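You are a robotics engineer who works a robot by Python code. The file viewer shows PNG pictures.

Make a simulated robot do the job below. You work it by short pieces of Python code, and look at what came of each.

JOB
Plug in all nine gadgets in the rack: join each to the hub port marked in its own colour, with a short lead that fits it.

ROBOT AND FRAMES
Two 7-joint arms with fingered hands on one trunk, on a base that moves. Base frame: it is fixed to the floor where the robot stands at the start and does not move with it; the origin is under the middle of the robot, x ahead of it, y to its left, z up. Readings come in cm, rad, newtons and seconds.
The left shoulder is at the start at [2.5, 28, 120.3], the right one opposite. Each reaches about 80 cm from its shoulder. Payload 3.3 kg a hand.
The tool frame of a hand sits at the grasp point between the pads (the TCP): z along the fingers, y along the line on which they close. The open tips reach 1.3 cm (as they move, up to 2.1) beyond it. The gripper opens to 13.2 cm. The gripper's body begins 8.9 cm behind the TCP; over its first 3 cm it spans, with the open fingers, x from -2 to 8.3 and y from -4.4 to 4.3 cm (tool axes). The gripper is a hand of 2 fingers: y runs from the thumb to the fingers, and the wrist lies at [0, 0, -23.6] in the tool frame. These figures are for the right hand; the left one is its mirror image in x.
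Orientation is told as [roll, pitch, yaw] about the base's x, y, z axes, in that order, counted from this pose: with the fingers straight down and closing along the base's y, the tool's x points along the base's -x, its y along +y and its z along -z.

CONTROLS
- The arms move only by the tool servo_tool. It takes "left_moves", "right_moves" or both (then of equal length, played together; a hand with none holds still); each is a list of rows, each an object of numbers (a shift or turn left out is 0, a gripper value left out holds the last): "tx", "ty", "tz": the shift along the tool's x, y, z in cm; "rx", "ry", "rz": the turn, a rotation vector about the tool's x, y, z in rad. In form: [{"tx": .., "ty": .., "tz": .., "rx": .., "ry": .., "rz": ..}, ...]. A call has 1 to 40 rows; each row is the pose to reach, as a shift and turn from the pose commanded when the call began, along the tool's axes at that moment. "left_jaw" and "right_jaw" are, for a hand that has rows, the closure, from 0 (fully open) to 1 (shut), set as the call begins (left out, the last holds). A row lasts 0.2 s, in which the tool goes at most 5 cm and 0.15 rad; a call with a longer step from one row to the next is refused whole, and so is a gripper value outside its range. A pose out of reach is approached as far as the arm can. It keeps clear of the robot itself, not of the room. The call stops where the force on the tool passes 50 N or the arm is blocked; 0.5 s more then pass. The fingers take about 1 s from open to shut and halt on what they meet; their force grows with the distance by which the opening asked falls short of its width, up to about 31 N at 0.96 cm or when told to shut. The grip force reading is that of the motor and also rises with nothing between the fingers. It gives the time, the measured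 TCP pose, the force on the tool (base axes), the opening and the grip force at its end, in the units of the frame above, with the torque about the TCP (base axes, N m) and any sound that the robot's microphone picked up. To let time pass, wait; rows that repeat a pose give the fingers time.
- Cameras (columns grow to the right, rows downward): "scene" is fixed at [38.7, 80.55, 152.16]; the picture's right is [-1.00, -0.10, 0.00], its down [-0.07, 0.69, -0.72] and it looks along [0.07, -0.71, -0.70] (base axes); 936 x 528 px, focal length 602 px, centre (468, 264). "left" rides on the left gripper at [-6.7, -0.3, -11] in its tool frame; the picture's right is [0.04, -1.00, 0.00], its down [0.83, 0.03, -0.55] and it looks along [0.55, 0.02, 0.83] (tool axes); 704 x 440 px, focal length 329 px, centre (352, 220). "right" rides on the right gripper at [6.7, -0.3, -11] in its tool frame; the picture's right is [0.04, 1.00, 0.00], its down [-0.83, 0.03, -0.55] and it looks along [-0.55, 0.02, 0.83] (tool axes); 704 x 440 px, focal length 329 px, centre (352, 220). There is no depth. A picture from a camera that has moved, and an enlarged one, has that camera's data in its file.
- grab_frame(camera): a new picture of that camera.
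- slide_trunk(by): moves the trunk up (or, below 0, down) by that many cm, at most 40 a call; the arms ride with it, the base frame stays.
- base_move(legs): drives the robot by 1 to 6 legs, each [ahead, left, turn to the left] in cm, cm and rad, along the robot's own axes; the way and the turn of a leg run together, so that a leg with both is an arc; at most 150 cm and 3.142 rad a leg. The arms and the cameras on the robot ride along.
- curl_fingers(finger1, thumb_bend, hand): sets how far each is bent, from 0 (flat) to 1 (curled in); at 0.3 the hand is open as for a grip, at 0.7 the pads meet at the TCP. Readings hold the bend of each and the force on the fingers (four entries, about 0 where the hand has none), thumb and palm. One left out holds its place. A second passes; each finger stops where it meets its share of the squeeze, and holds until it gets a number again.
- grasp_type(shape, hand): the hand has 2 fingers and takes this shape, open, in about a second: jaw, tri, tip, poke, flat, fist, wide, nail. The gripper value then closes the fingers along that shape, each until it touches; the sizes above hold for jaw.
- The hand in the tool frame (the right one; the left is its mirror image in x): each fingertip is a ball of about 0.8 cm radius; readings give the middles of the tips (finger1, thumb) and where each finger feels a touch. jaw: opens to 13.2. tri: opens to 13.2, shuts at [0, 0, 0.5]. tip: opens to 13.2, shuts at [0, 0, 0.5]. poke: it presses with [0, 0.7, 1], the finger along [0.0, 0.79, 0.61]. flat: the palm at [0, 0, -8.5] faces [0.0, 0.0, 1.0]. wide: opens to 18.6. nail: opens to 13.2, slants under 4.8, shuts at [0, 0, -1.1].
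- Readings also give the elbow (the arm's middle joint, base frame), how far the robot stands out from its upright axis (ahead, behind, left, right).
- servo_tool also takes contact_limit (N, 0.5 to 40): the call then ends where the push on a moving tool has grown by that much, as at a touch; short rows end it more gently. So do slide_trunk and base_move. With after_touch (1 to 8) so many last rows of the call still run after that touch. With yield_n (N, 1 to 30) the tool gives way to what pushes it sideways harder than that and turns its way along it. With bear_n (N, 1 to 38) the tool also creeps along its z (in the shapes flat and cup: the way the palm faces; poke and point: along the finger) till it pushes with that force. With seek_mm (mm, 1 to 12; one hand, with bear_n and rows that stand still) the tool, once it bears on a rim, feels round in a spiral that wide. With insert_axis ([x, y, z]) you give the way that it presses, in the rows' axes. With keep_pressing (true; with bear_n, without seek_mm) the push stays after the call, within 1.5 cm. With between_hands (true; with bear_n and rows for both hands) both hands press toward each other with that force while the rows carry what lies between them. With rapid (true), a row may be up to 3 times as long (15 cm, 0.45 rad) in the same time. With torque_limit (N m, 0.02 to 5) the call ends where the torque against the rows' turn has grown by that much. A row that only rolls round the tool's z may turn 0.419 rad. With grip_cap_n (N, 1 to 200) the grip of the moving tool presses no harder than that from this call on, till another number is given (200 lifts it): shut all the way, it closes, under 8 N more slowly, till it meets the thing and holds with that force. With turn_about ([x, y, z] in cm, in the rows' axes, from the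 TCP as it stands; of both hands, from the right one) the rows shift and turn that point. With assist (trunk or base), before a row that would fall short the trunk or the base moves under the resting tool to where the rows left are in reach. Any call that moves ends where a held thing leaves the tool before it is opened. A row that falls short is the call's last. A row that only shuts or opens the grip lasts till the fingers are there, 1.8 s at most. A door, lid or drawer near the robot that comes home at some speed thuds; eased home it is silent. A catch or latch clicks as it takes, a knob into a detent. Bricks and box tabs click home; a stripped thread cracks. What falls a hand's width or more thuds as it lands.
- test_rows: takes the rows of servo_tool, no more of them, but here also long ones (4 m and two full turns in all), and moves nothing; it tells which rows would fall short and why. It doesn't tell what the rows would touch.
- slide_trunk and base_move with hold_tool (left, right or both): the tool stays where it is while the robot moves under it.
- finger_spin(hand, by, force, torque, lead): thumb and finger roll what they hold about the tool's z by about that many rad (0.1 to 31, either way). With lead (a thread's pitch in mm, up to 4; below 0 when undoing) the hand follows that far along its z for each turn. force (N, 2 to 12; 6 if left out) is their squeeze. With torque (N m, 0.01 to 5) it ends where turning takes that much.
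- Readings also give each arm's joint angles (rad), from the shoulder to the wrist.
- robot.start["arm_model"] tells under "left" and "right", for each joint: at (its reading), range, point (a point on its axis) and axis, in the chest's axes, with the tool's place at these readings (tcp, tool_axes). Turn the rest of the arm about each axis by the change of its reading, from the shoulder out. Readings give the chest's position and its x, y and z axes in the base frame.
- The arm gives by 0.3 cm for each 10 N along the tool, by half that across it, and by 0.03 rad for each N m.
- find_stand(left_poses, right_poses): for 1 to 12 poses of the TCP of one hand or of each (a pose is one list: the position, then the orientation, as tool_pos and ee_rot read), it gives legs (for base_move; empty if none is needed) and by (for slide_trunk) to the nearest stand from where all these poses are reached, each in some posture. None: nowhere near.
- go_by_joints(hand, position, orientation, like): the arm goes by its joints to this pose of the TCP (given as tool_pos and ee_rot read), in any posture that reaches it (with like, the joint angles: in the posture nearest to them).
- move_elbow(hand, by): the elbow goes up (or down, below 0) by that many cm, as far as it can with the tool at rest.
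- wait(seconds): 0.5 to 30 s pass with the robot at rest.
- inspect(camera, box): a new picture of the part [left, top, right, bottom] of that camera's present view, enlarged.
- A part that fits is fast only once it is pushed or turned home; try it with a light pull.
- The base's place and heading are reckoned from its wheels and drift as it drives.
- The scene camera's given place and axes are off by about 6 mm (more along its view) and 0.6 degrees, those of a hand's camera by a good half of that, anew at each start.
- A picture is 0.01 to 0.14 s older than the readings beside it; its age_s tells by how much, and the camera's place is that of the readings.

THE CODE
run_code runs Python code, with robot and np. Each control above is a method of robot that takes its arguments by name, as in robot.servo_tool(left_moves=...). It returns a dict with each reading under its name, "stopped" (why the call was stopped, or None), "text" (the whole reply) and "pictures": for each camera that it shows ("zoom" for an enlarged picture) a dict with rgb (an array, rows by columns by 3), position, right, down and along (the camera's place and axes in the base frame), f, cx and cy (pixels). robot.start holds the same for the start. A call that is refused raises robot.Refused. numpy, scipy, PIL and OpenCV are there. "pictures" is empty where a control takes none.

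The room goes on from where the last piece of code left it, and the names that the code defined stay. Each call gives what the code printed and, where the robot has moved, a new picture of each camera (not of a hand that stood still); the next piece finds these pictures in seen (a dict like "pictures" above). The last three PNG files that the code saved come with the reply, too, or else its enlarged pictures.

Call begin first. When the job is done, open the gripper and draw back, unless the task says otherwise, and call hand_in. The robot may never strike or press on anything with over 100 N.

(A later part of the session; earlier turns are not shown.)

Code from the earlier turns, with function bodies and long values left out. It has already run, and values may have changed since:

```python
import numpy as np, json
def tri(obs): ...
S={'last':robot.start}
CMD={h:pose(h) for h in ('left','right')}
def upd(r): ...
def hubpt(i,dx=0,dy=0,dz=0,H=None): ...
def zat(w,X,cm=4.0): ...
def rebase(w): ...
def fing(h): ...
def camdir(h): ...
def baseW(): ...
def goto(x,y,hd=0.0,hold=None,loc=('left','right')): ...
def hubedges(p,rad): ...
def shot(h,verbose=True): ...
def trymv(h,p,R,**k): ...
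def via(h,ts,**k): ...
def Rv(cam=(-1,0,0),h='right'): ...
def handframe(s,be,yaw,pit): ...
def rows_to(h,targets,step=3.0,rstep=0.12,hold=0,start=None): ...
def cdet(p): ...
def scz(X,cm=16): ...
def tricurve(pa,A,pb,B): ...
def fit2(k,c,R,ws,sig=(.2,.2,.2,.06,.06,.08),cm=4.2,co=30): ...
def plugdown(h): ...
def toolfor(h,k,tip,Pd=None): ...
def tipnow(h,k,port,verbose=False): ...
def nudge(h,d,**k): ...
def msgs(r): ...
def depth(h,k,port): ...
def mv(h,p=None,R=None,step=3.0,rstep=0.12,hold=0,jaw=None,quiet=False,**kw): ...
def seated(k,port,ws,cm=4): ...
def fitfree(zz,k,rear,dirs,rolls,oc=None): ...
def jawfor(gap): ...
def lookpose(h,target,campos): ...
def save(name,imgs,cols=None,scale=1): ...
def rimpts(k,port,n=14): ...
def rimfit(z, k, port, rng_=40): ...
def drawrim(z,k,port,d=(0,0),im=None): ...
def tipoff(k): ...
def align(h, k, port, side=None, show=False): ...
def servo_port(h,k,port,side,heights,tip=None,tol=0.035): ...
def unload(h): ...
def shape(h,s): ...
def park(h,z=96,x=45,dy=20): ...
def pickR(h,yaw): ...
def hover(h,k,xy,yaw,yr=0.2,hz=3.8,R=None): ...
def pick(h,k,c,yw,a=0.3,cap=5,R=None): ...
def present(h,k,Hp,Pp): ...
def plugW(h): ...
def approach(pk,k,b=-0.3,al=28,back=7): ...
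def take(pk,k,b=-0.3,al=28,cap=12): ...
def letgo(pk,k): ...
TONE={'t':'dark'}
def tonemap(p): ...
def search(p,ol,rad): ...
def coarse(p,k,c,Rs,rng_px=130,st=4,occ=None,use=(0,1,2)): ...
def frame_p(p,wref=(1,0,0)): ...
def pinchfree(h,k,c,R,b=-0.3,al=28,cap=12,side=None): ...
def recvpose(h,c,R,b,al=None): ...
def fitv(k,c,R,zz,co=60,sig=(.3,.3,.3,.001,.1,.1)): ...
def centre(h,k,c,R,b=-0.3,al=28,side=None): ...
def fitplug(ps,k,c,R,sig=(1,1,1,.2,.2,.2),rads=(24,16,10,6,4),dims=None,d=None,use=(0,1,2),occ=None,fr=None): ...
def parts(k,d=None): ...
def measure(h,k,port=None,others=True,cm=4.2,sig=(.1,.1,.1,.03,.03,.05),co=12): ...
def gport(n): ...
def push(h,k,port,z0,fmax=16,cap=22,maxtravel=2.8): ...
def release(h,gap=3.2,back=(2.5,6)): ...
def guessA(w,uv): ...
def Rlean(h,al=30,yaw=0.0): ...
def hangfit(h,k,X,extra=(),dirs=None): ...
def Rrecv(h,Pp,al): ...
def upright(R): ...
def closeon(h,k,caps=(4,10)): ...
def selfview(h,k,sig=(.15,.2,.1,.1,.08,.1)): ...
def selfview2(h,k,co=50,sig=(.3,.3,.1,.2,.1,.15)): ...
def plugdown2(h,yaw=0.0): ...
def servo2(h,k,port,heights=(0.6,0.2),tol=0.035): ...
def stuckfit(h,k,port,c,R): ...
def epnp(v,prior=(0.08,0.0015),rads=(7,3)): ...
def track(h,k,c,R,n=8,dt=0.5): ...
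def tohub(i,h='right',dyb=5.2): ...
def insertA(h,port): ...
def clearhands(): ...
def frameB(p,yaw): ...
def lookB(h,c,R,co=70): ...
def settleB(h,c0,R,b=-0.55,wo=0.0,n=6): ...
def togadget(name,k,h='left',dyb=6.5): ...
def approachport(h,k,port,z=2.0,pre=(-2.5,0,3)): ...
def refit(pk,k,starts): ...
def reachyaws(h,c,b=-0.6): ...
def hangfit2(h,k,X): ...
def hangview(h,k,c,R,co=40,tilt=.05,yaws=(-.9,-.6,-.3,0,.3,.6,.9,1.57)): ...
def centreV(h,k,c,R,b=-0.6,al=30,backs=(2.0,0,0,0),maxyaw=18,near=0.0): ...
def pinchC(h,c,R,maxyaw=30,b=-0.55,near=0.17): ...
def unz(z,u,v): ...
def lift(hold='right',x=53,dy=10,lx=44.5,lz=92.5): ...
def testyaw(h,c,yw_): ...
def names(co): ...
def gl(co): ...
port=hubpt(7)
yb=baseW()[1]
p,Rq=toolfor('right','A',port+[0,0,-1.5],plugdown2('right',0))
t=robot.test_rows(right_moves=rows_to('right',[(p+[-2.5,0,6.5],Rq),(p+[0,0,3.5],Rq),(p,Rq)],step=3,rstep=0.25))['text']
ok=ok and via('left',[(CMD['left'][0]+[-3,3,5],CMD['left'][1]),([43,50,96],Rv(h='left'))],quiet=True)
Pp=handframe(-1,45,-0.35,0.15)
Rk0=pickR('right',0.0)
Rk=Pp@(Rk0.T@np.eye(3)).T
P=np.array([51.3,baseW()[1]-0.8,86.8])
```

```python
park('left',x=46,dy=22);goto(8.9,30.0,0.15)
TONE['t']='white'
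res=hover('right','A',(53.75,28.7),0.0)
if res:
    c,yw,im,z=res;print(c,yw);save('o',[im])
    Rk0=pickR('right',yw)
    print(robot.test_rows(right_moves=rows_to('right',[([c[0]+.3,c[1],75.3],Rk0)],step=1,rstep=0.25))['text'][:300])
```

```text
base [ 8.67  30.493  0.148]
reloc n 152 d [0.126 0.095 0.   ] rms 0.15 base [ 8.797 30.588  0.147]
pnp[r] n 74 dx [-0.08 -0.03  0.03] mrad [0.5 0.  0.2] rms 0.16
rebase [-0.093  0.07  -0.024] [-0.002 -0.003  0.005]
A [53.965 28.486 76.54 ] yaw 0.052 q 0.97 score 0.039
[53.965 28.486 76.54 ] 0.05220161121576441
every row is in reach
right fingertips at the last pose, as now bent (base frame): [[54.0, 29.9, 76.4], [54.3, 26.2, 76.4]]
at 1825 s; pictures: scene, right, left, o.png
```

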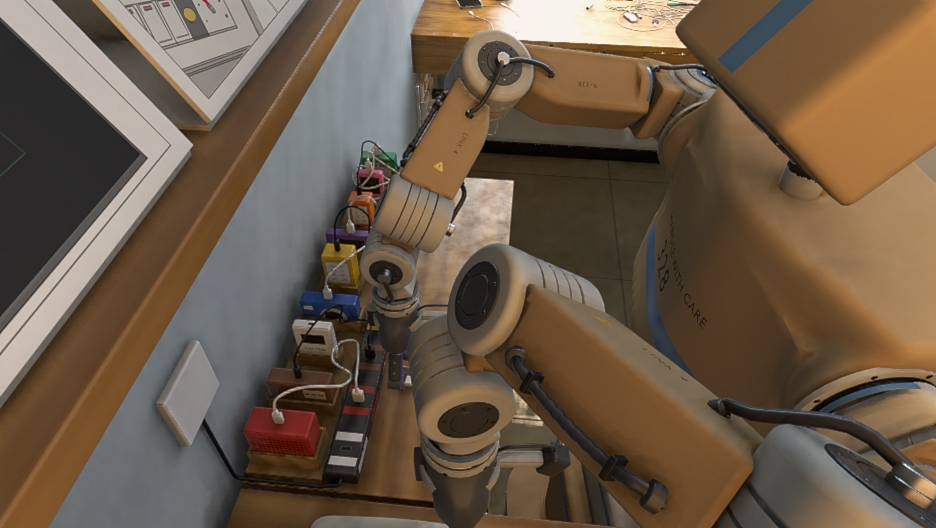

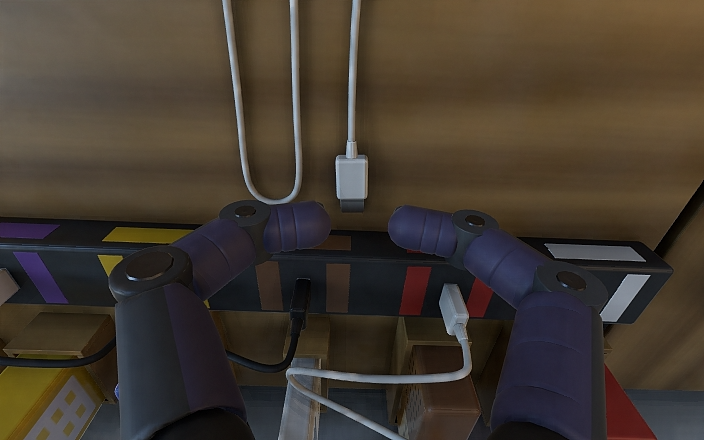

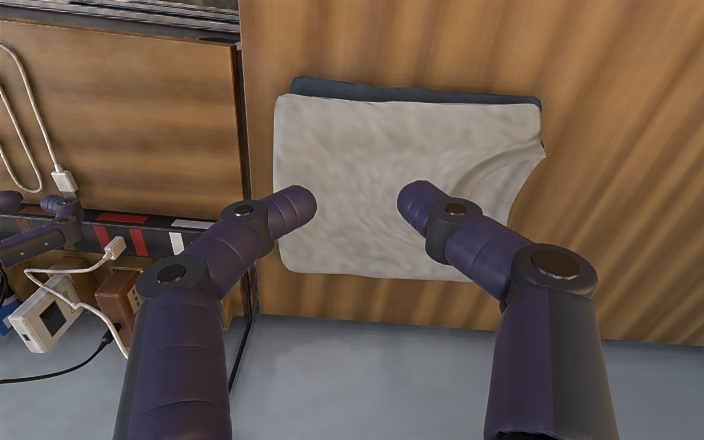

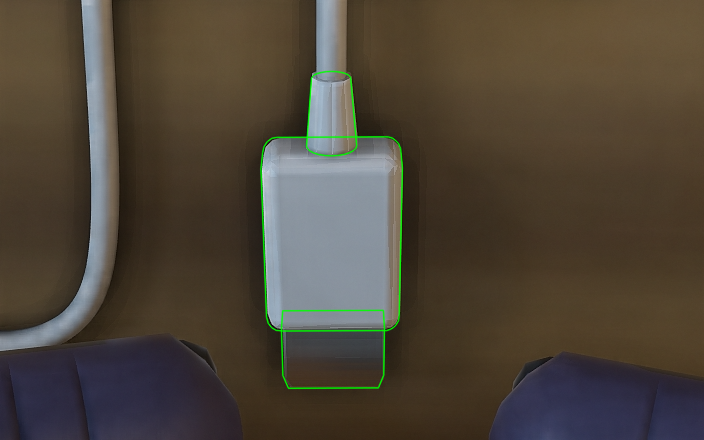

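```python
ok,ims=pick('right','A',c,yw);print(ok)
if ok:
    ok=via('right',[(CMD['right'][0]+[-1.5,0,4],CMD['right'][1])],step=1.0,quiet=True)
    goto(9.8,30.2,0.0);fing('right')
    ok=present('right','A',[51.0,baseW()[1]-0.8,86.8],handframe(-1,45,-0.35,0.15));print(ok)
    if ok: ims=ims+(approach('right','A') or [])
save('o',ims,2)
```

```text
A [53.949 28.487 76.539] yaw 0.056 q 1.0 score 0.042
  >> ["stopped in row 9 (right hand): the force on the tool changed by as much as was asked; the commanded pose now lies on the row's line, as far along as t"]
touch z -0.07
  tips [[0.06, 1.28, -1.09], [-0.01, -1.47, -1.23]] ff [4.9, 0.0, 0.0, 0.0, 4.3, 0.1] touch [[0.02, 0.74, -0.95], [0.0, -0.86, -1.14]] bend [0.72, 0.56]
r [54.37 28.48 78.04] [-0.004  0.001  0.056] F [-1.6, 0.7, -0.3] M [-0.01, 0.01, 0.05] gap 1.25 gf 4.9 q [ 1.89 -0.08 -2.17  1.27 -1.05  0.42  1.47]
  tips [[0.06, 1.28, -1.09], [-0.01, -1.47, -1.23]] ff [3.9, 0.1, 0.0, 0.0, 3.9, 0.0] touch [[-0.01, 0.67, -1.09], [0.03, -0.83, -1.0]] bend [0.72, 0.56]
in hand [ 0.27 -0.01 -0.76] rot [ 0.01 -0.01  0.  ] q 1.0
True
base [10.194 30.342  0.003]
reloc n 120 d [-0.043 -0.054 -0.001] rms 0.15 base [10.151 30.288  0.004]
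  tips [[0.06, 1.28, -1.09], [-0.01, -1.47, -1.23]] ff [3.9, 0.0, 0.0, 0.0, 3.9, 0.0] touch [[0.03, 0.69, -1.1], [-0.05, -0.79, -1.1]] bend [0.72, 0.56]
r [50.84 29.81 86.15] [-0.231  0.785 -1.376] F [-0.6, 0.0, 0.1] M [0.02, 0.03, 0.02] gap 1.24 gf 5.1 q [ 1.6   0.18 -1.55  1.04 -1.23  0.72  2.27]
  tips [[0.06, 1.28, -1.09], [-0.01, -1.47, -1.23]] ff [3.8, 0.0, 0.0, 0.0, 3.8, 0.0] touch [[0.07, 0.64, -1.09], [0.02, -0.79, -1.16]] bend [0.72, 0.56]
True
NO left hand would fall short: row 5 (row 5: joint 4 at its end (1 is at the shoulder); short by 0.6 cm and 0.035 rad; another posture of the arm reaches the last pose; with assist the robot looks for a place from which the rows are in reach)
left fingertips at the last pose, as now bent (base frame): [[47.0, 30.4, 93.3], [45.3, 33
at 1841 s; pictures: scene, right, left, o.png
```

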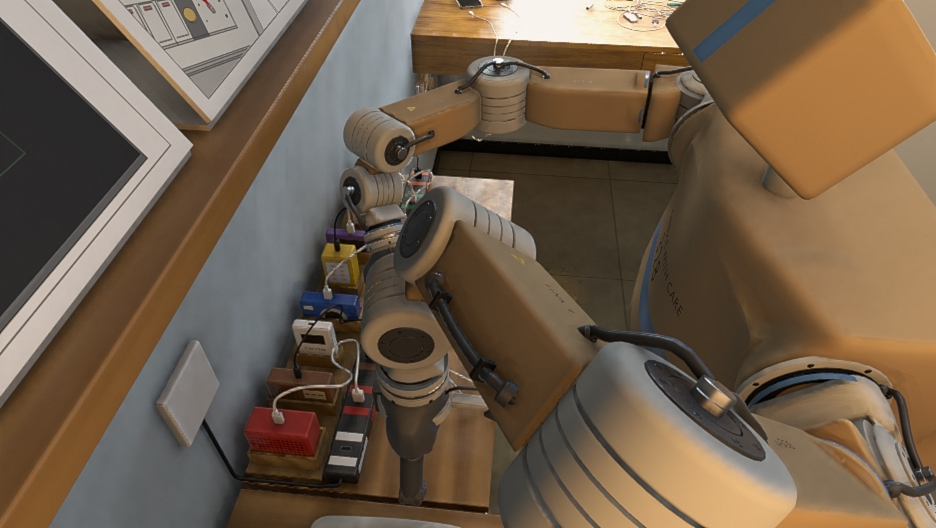

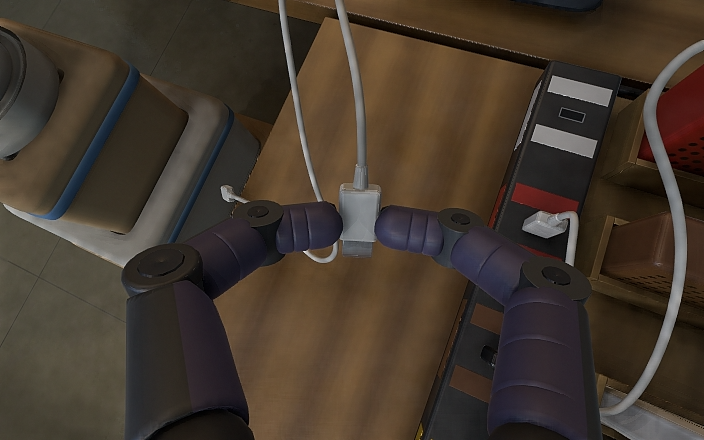

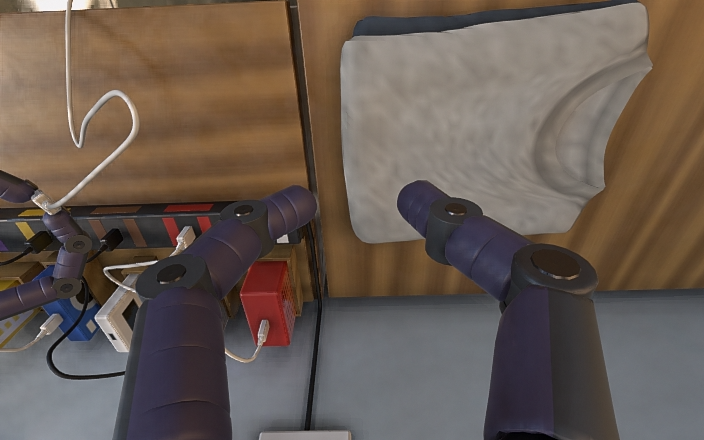

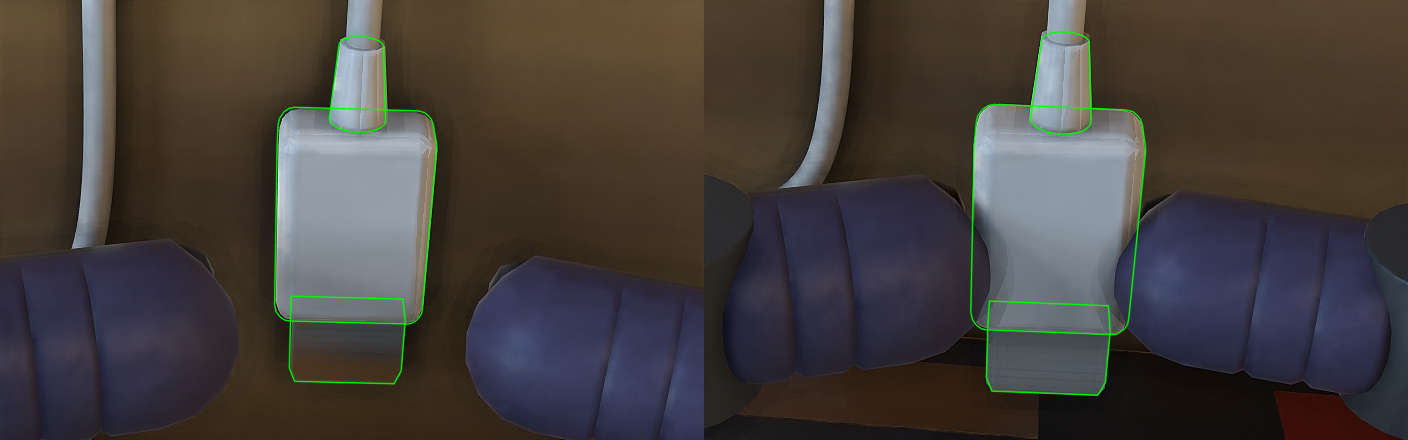

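```python
r=nudge('right',[1.0,0,0],step=0.4,contact_limit=3)
ims=approach('right','A',back=6)
if ims: save('o',ims,2)
```

```text
l [47.78 32.23 91.42] [ 0.79   0.203 -2.449] F [0.7, -0.4, 0.3] M [0.01, 0.02, -0.03] gap 3.03 gf 0.1 q [ 2.17  0.19 -1.92  2.4  -0.96 -0.62  2.76]
pnp[l] n 52 dx [-0.09 -0.02  0.04] mrad [-0.2 -0.1  0.3] rms 0.15
pnp[r] n 59 dx [ 0.   -0.22  0.01] mrad [0.5 0.1 0.2] rms 0.17
rebase [ 0.034 -0.006  0.134] [ 0.005 -0.002 -0.001]
fit2 d [ 0.027  0.006 -0.033] rot [ 0.049 -0.095  0.007] q 0.78
at 1848 s; pictures: scene, right, left, o.png
```

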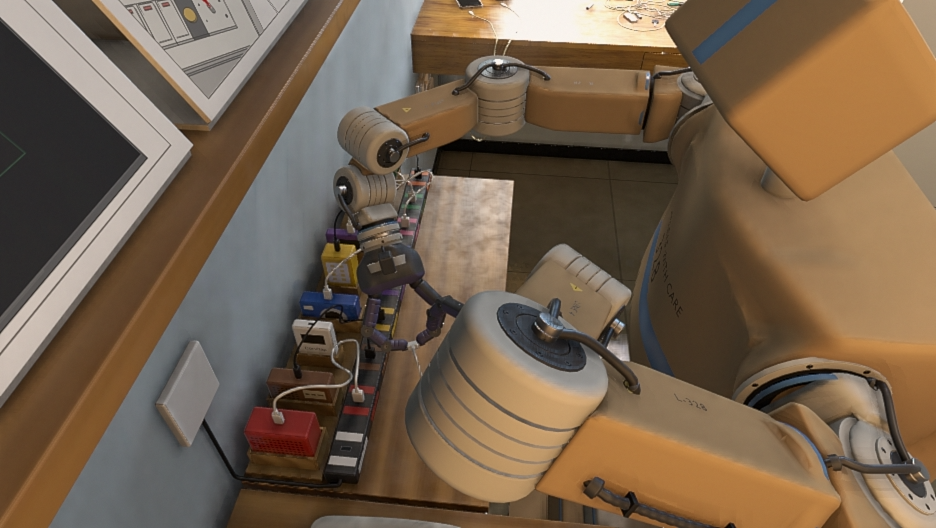

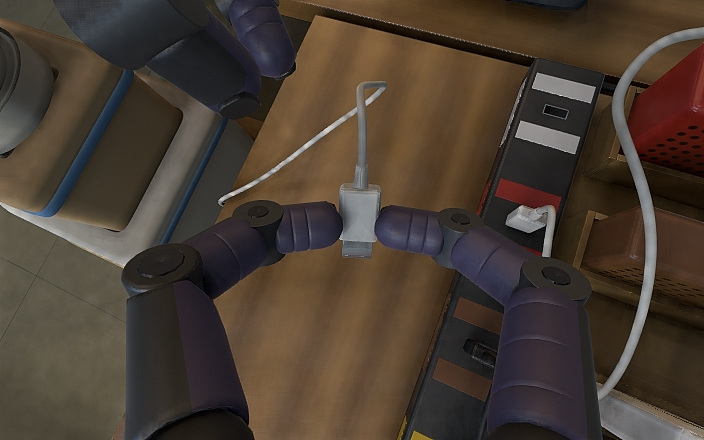

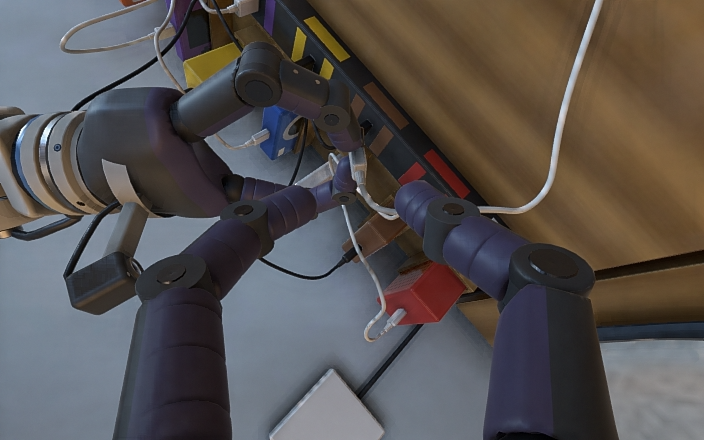

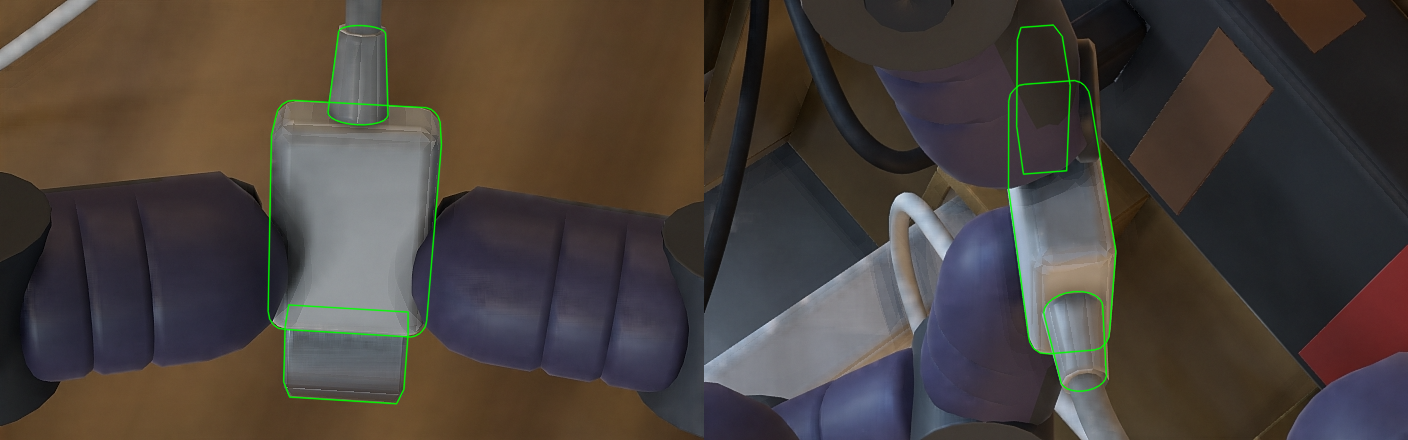

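```python
ok,ims=take('right','A');print(ok)
if ok: ims=ims+letgo('right','A')
save('o',ims,2)
```

```text
fit2 d [-0.001 -0.009 -0.004] rot [-0.006 -0.007 -0.004] q 0.72
l [51.62 30.06 87.42] [ 0.907  0.195 -2.438] F [0.9, -0.3, 0.6] M [0.02, -0.01, 0.01] gap 0.41 gf 11.9 q [ 1.87  0.28 -1.97  2.23 -0.7  -0.84  2.29]
  tips [[0.02, 0.93, 0.5], [0.06, -0.95, 0.44]] ff [10.7, 0.1, 0.0, 0.0, 10.8, 0.1] touch [[0.0, 0.41, 0.47], [-0.01, -0.38, 0.42]] bend [0.69, 0.69]
True
  tips [[0.02, 0.93, 0.5], [0.06, -0.95, 0.44]] ff [11.0, 0.0, 0.0, 0.0, 11.1, 0.1] touch [[0.0, 0.36, 0.45], [-0.04, -0.45, 0.39]] bend [0.69, 0.69]
pnp[l] n 61 dx [0.02 0.19 0.02] mrad [-0.2  0.4  0.9] rms 0.19
pnp[r] n 96 dx [ 0.   -0.26 -0.16] mrad [-0.   0.1 -0.1] rms 0.14
fit2 d [-0.002  0.054 -0.022] rot [-0.021  0.03   0.005] q 0.67
pinch in plug [-0.3  -0.05  0.01] closing [-0.03  -0.021  0.999] alpha 27.8
at 1861 s; pictures: scene, right, left, o.png
```

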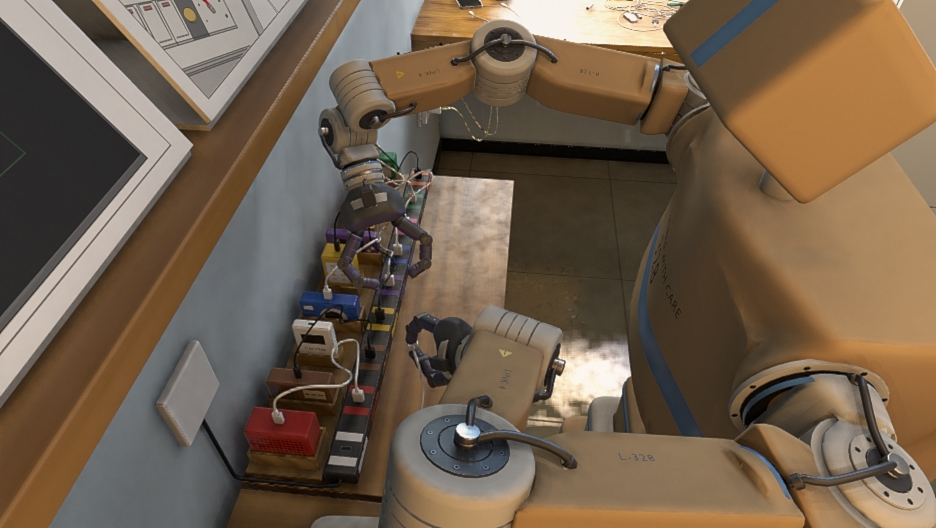

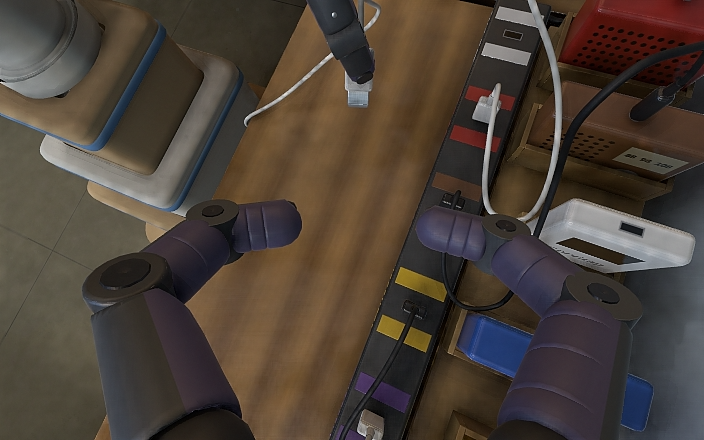

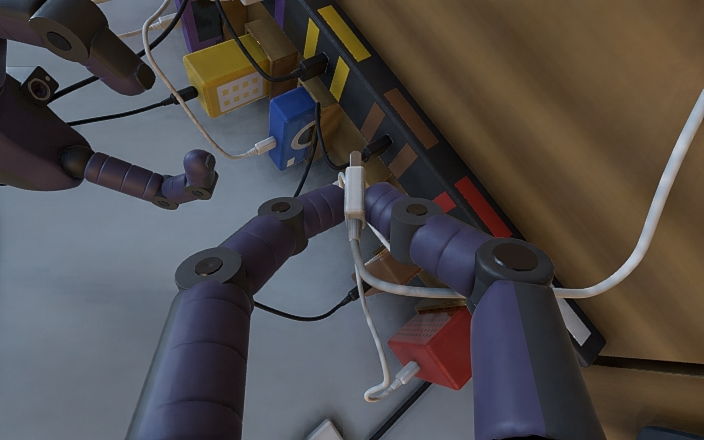

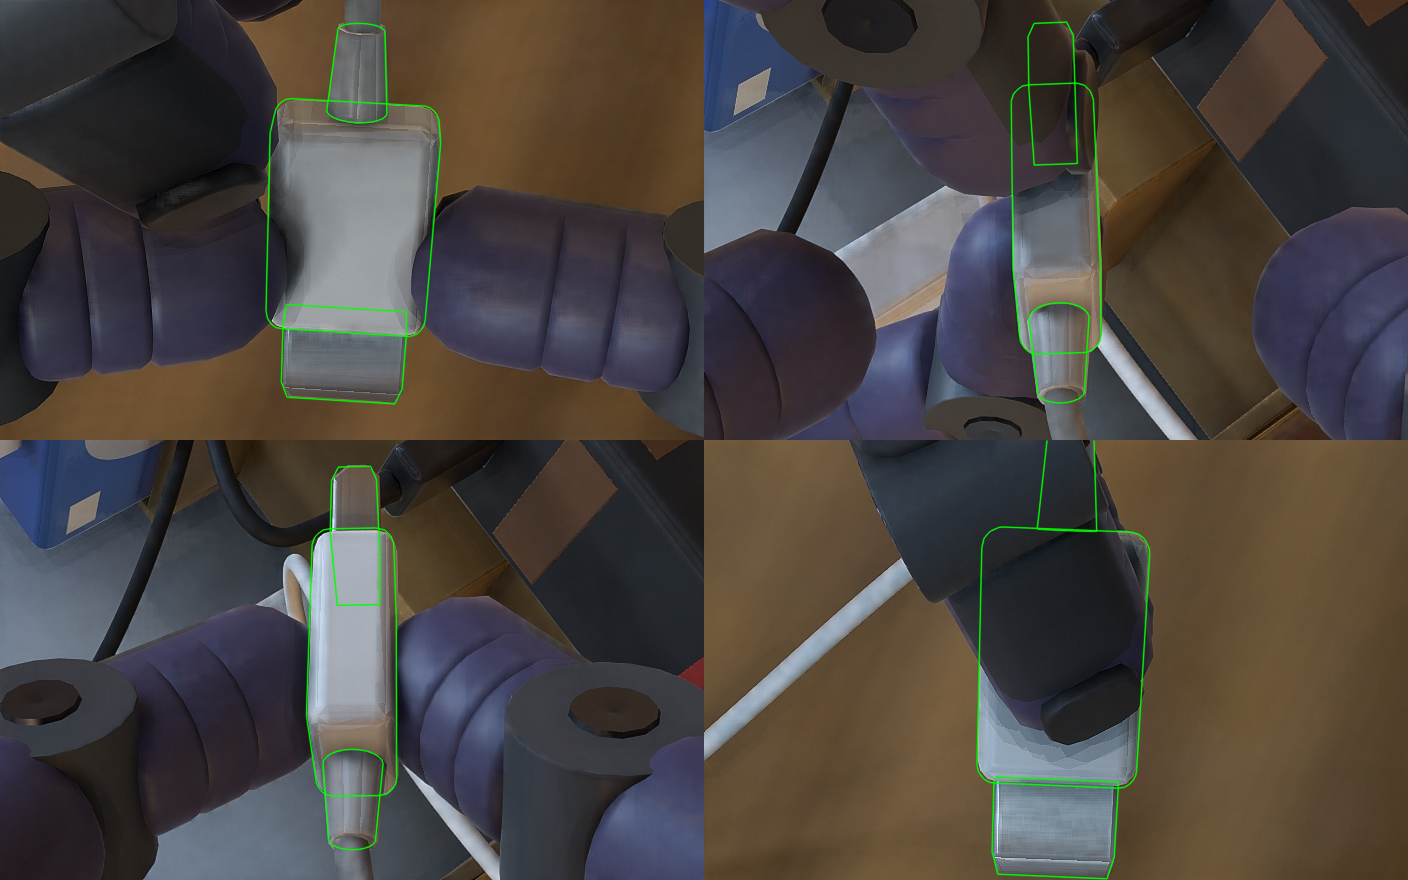

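```python
yb=baseW()[1];s_=-1
ok=via('right',[(CMD['right'][0]+[-4,-2,4],CMD['right'][1]),(np.array([44.5,yb-10.5,92.5]),Rlean('right',27,0.5))],step=2.0,quiet=True,contact_limit=4)
shape('right','jaw');mv('right',jaw=jawfor(3.1),hold=1,grip_cap_n=200,quiet=True)
pr,Rr=CMD['left']
ok=ok and via('left',[(pr+[-3,0,8],Rr),([48,yb-1,106],Rr),([50,yb-4,113],Rr),([52,yb-5,119],Rr),([53,yb-10,119],Rr)],step=0.6,hold=1,contact_limit=3);fing('left')
upd(robot.wait(seconds=6));X=np.array([51.95,yb-4.6,85.4]);print(ok)
w=shot('right');rebase(w);wl=shot('left');save('o',[zat(w,X,7),scz(X,8),zat(wl,X,8)],2)
```

```text
l [ 53.18  20.19 118.85] [ 0.907  0.195 -2.438] F [0.5, 0.2, -0.5] M [0.03, -0.01, 0.02] gap 0.4 gf 12.3 q [ 2.58  0.03 -1.62  1.53 -0.98  0.18  2.44]
  tips [[0.02, 0.93, 0.5], [0.06, -0.95, 0.44]] ff [11.0, 0.0, 0.0, 0.0, 11.1, 0.1] touch [[-0.01, 0.42, 0.48], [0.07, -0.37, 0.45]] bend [0.7, 0.69]
True
pnp[r] n 95 dx [-0.01  0.02  0.16] mrad [-0.   0.2 -0.6] rms 0.16
rebase [ 0.056 -0.058 -0.141] [ 0.003 -0.004 -0.001]
pnp[l] n 35 dx [-0.01  0.3   0.04] mrad [-0.3 -3.6  0.3] rms 0.19
at 1896 s; pictures: scene, right, left, o.png
```

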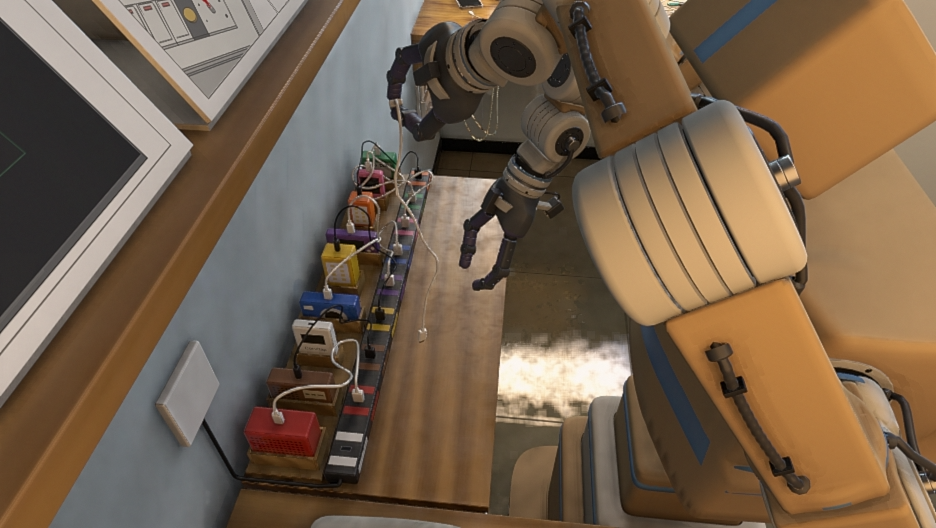

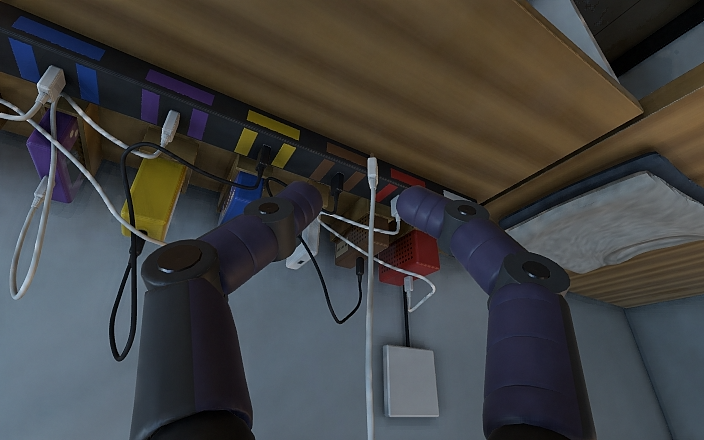

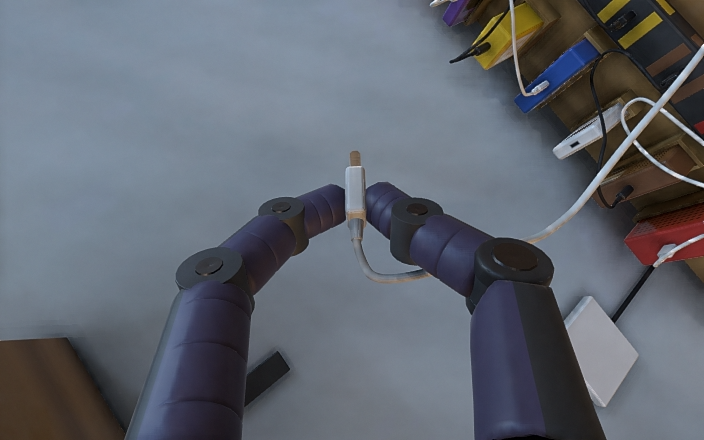

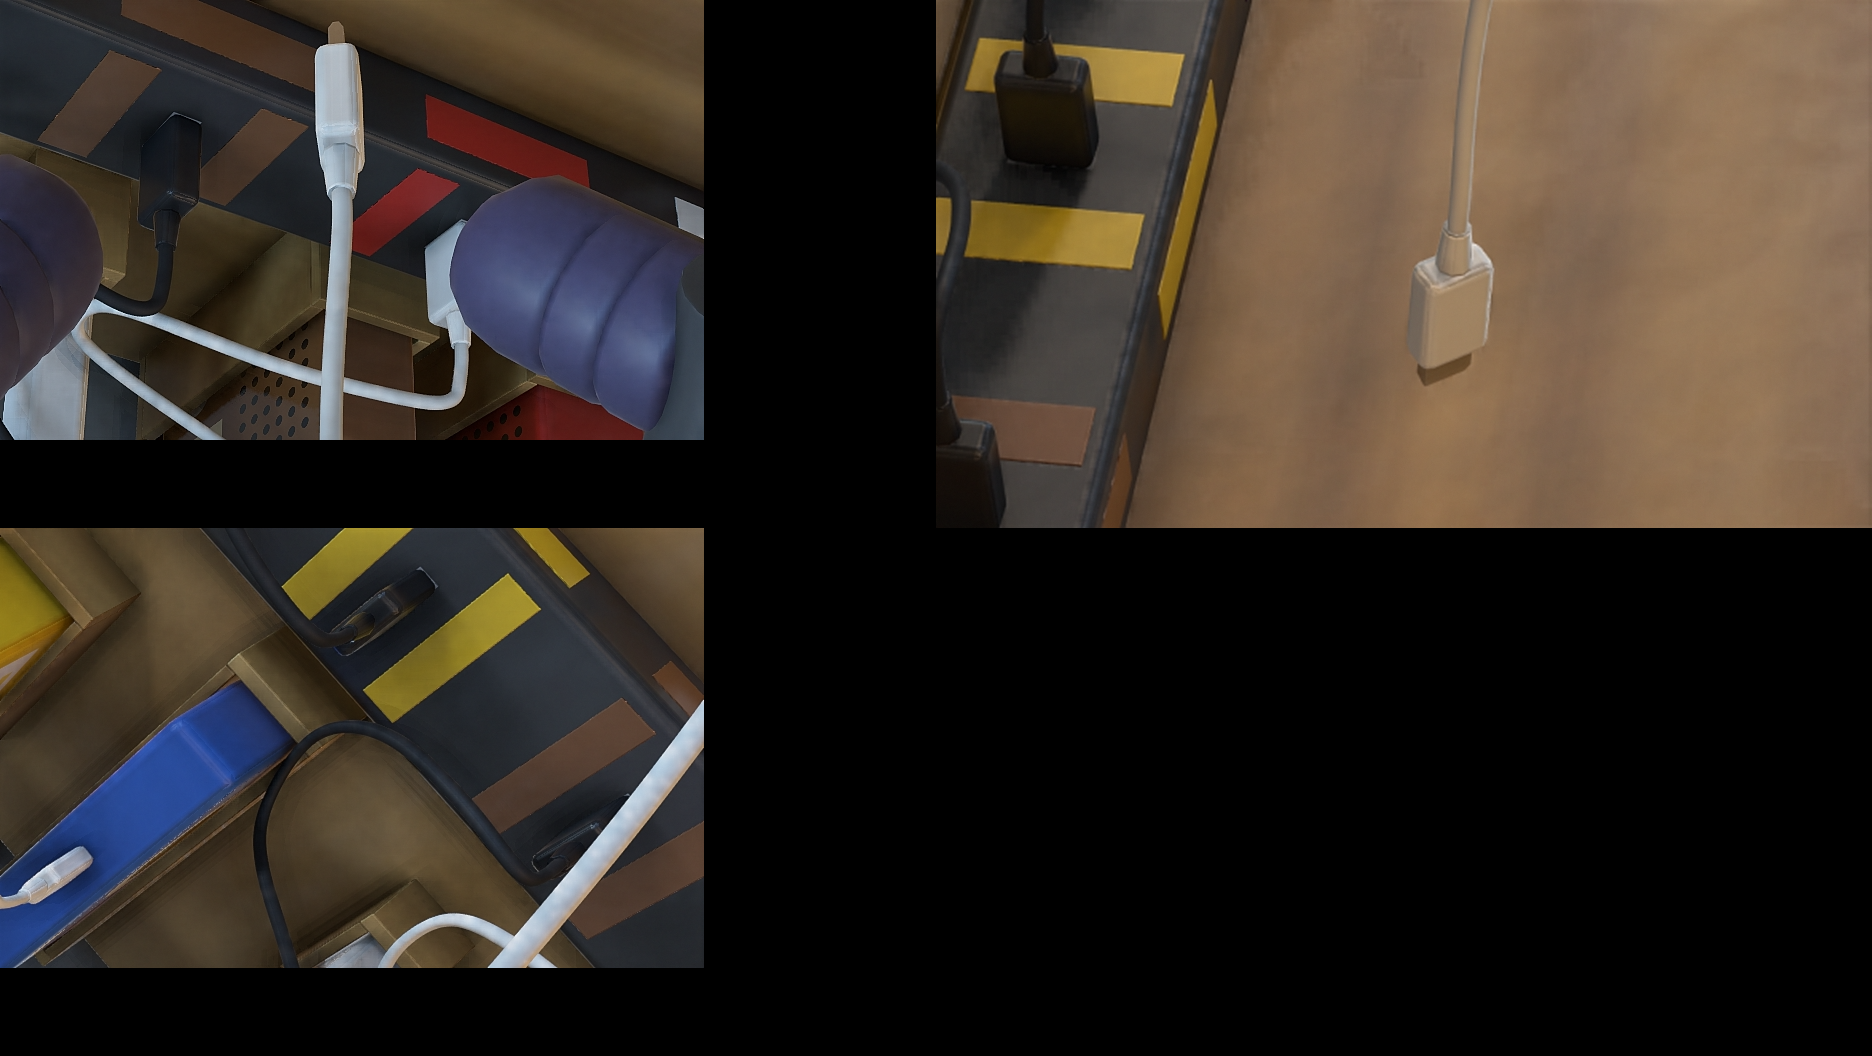

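```python
z1=zat(w,X,7);z2=scz(X,8);X2,e_=tri([(z1,339,105),(z2,515,305)]);print(X2,e_)
c,R,ims=hangfit2('right','C',X2)
pq,Rq=recvpose('right',c,R,-0.55,30);side=Rq[:,0]*camdir('right');print(np.degrees(np.arctan2(Rq[1,2],Rq[0,2])))
print(robot.test_rows(right_moves=rows_to('right',[(pq-5.5*Rq[:,2]+2*side,Rq),(pq,Rq)],step=3,rstep=0.25))['text'][:250])
save('o',ims,2)
```

```text
[51.398 25.075 83.739] [0.016, 0.016]
pnp[r] n 102 dx [-0.02  0.02  0.16] mrad [-0.1  0.3 -0.6] rms 0.17
rebase [ 0.004 -0.005  0.002] [0. 0. 0.]
0.92 [51.42 25.1  83.8 ] p [ 0.1   0.06 -0.99] yaw 41.4
39.58540217244703
every row is in reach
right fingertips at the last pose, as now bent (base frame): [[49.7, 26.4, 84.2], [52.8, 22.9, 84.4]]
at 1896 s; pictures: scene, o.png
```

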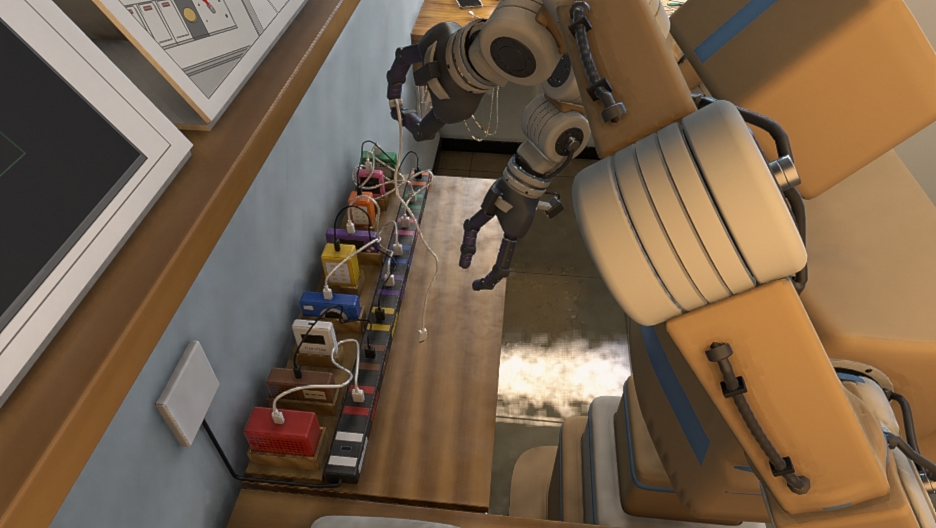

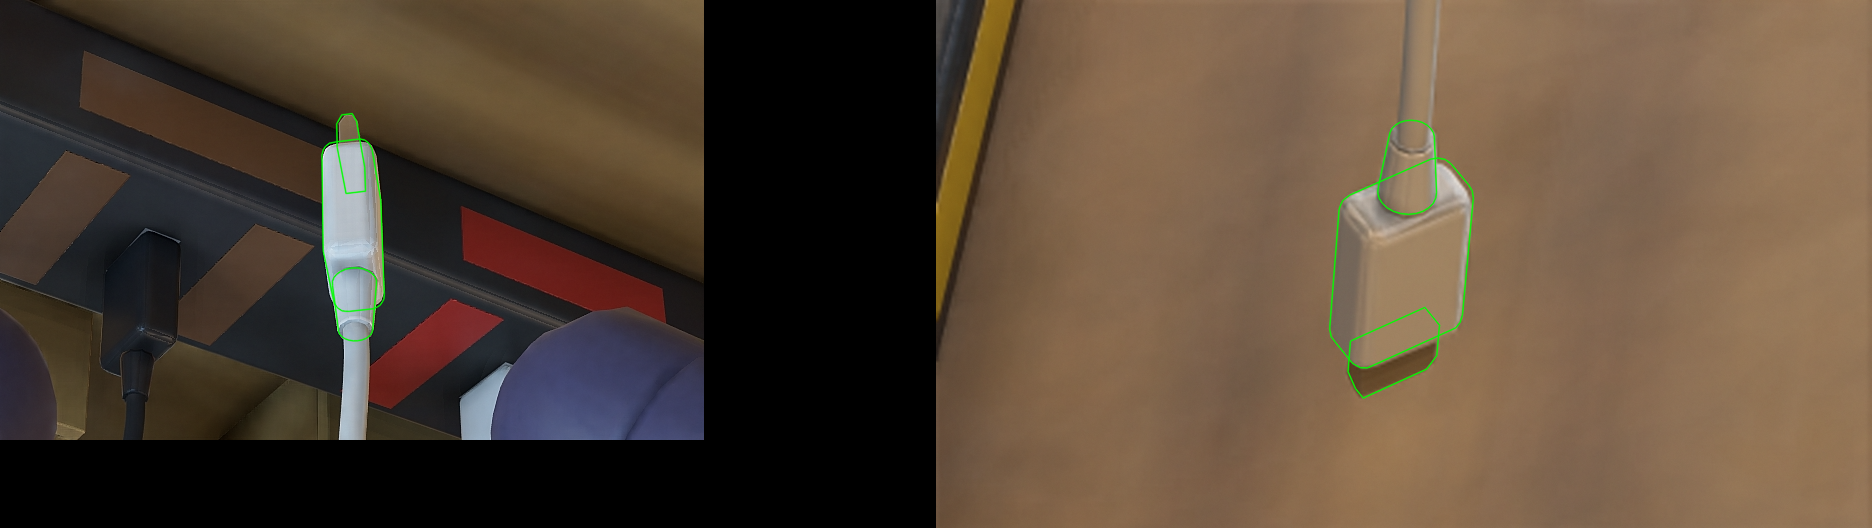

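```python
ok=via('right',[(pq-5.5*Rq[:,2]+2*side,Rq)],step=1.2,rstep=0.08,hold=1,quiet=True)
c,R,ims=pinchC('right',c,R)
f=S['last']['right_finger forces']
if min(f[0],f[4])>0.8:
    for cp in (5,10):
        mv('right',jaw=1.0,hold=4,grip_cap_n=cp,quiet=True);fing('right');ims.append(selfview2('right','C'))
save('o',ims,2)
```

```text
moved [-0.01 -0.08  0.14] z 83.8 yaw 36.8 tilt [0.103 0.047] q 1.01 n 64
  err [ 2.8   2.96 -0.21]
moved [-0.    0.    0.02] z 83.8 yaw 34.8 tilt [0.104 0.045] q 1.0 n 63
  err [ 1.37  1.33 -0.02]
moved [-0.01 -0.04  0.01] z 83.81 yaw 33.0 tilt [0.103 0.041] q 0.98 n 63
  err [-0.02  0.04  0.04]
  tips [[0.01, 1.14, 0.47], [-0.03, -0.9, 0.49]] ff [2.2, 0.0, 0.0, 0.0, 2.3, 0.0] touch [[0.04, 0.49, 0.46], [0.0, -0.26, 0.49]] bend [0.68, 0.69]
pinch in plug [-0.6   0.07  0.14] closing [-0.031 -0.042 -0.999] alpha 29.0 q 0.96
  touch in plug [array([-0.59,  0.02, -0.35]), array([-0.56,  0.1 ,  0.4 ])] tips [array([-0.62,  0.02, -1.  ]), array([-0.55,  0.15,  1.04])]
  tips [[0.01, 1.02, 0.53], [-0.03, -0.9, 0.49]] ff [4.8, 0.0, 0.0, 0.0, 5.0, 0.0] touch [[0.01, 0.46, 0.46], [-0.01, -0.19, 0.53]] bend [0.69, 0.7]
pinch in plug [-0.53  0.12  0.17] closing [ 0.01   0.145 -0.989] alpha 29.2 q 0.99
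  touch in plug [array([-0.51,  0.18, -0.28]), array([-0.47,  0.14,  0.37])] tips [array([-0.45,  0.29, -0.83]), array([-0.52,  0.03,  1.07])]
  tips [[0.01, 1.02, 0.53], [-0.01, -0.86, 0.47]] ff [8.8, 0.0, 0.1, 0.0, 8.8, 0.1] touch [[0.0, 0.49, 0.48], [-0.03, -0.15, 0.5]] bend [0.69, 0.7]
pinch in plug [-0.48  0.18  0.13] closing [-0.011 -0.03  -0.999] alpha 29.1 q 1.0
  touch in plug [array([-0.46,  0.18, -0.36]), array([-0.45,  0.24,  0.28])] tips [array([-0.42,  0.18, -0.89]), array([-0.46,  0.23,  0.99])]
at 1908 s; pictures: scene, right, o.png
```

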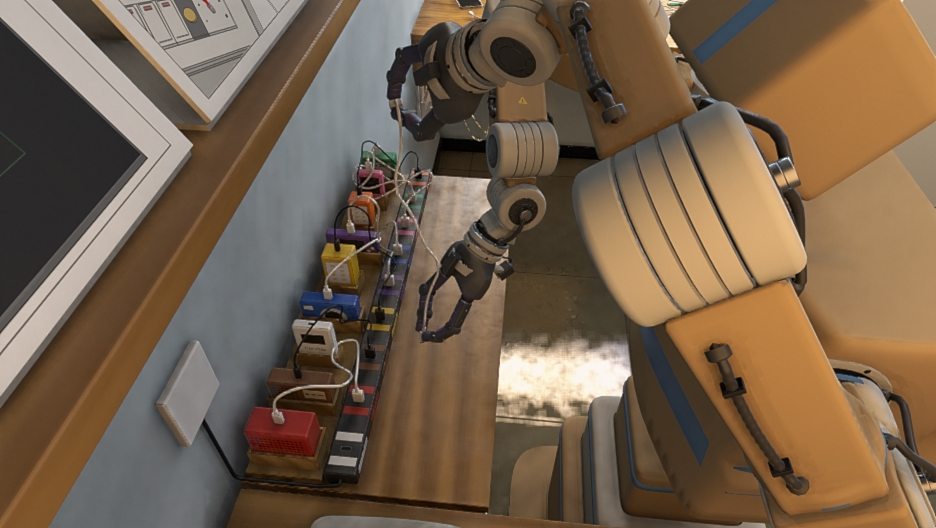

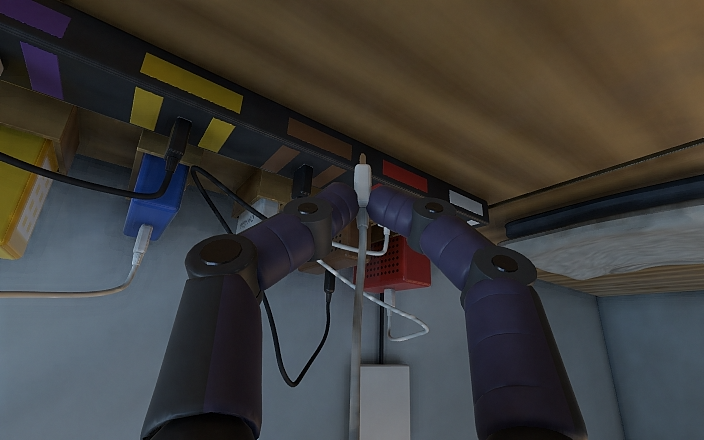

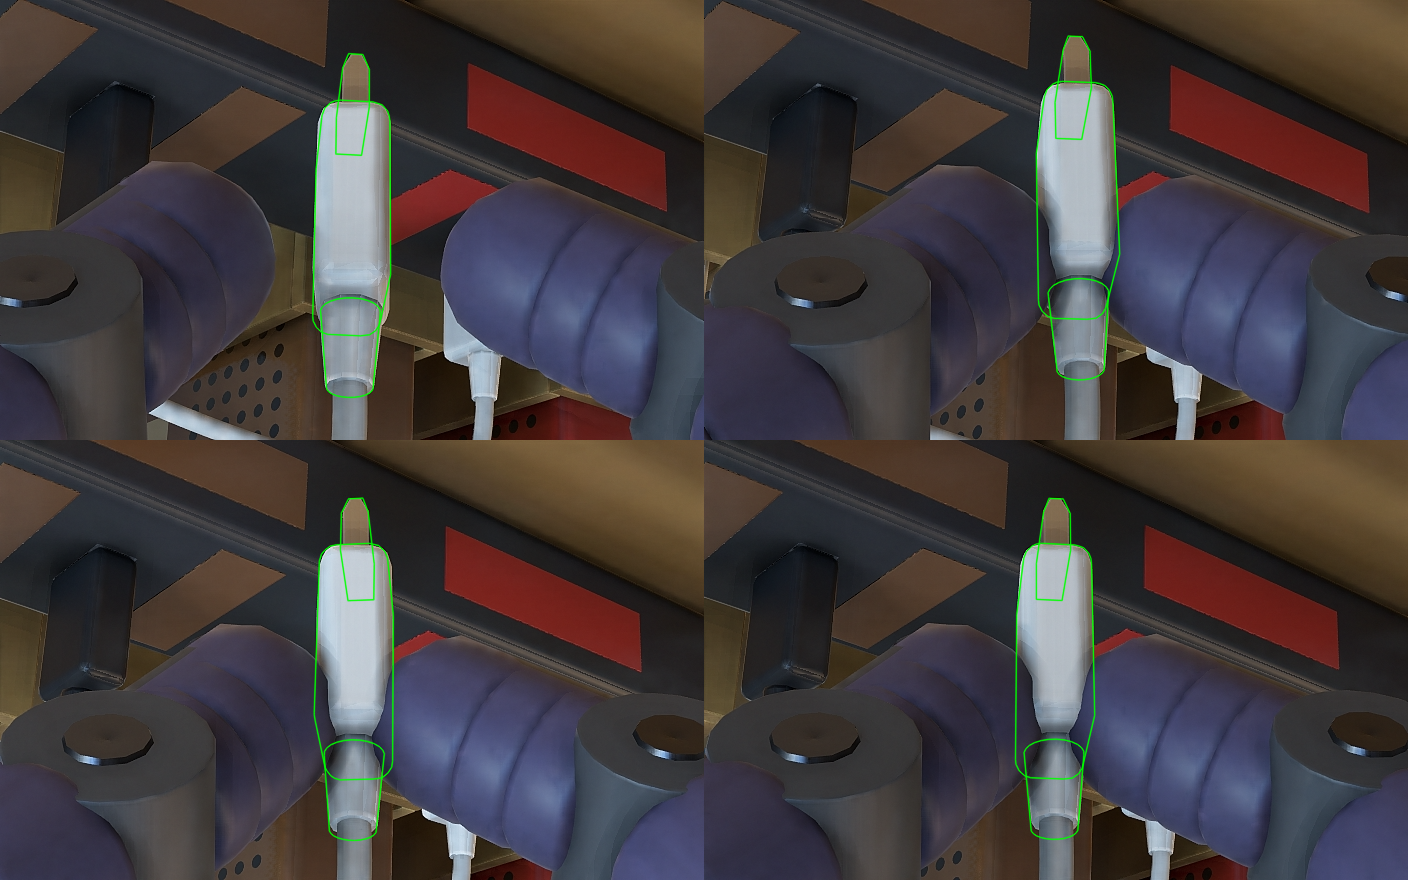

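```python
port=gport('white');gy=port[1];yb=baseW()[1];print(port)
pl,Rl=CMD['left']
ok=via('left',[([52,yb+1,113],Rl)],step=1.2,rstep=0.08,quiet=True)
p,Rq=toolfor('right','C',[53,gy-2,90],plugdown2('right',0))
ok=ok and via('left',[([52,yb+7,108],Rl)],step=1.2,rstep=0.08,quiet=True)
ok=ok and via('right',[(p,Rq)],step=1.0,rstep=0.08,quiet=True);fing('right')
pL,RL=lookpose('left',[61,gy,95],[52,gy+25,98]);print(pL)
ok=ok and via('left',[(pL,RL)],step=1.0,rstep=0.08,hold=1,quiet=True,contact_limit=4);fing('left')
p,Rq=toolfor('right','C',[56,gy,91],plugdown2('right',0))
ok=ok and via('right',[(p,Rq)],step=1.0,rstep=0.08,hold=2,contact_limit=3);fing('right');print(ok)
upd(robot.wait(seconds=1))
wr=shot('right');wl=shot('left');Y=np.array([64.5,27,90]);zr=zat(wr,Y,14);zl=zat(wl,Y,16);zs=scz(Y,18);save('o',[zr,zl,zs],2)
```

```text
[67.485 26.187 85.54 ]
  tips [[0.01, 1.02, 0.53], [-0.01, -0.86, 0.47]] ff [8.7, 0.1, 0.1, 0.0, 8.8, 0.0] touch [[-0.05, 0.46, 0.44], [-0.01, -0.25, 0.45]] bend [0.69, 0.7]
[56.103 39.306 96.274]
  tips [[0.02, 0.93, 0.5], [0.06, -0.95, 0.44]] ff [11.0, 0.1, 0.0, 0.0, 10.9, 0.0] touch [[-0.01, 0.39, 0.5], [0.0, -0.37, 0.51]] bend [0.7, 0.69]
r [55.8  25.98 93.66] [ 0.013 -0.51   0.022] F [-0.6, 0.0, -1.0] M [0.01, -0.01, 0.02] gap 0.3 gf 9.9 q [ 2.24 -0.05 -1.89  1.72 -1.22  0.04  1.75]
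  tips [[0.01, 1.02, 0.53], [-0.01, -0.86, 0.47]] ff [8.8, 0.1, 0.1, 0.0, 8.7, 0.0] touch [[-0.06, 0.44, 0.59], [0.0, -0.14, 0.52]] bend [0.69, 0.7]
True
pnp[r] n 153 dx [-0.05  0.13 -0.01] mrad [-0.2  1.2 -0.7] rms 0.18
pnp[l] n 26 dx [-0.01 -0.19 -0.02] mrad [ 0.   1.1 -0.3] rms 0.57
at 1925 s; pictures: scene, right, left, o.png
```

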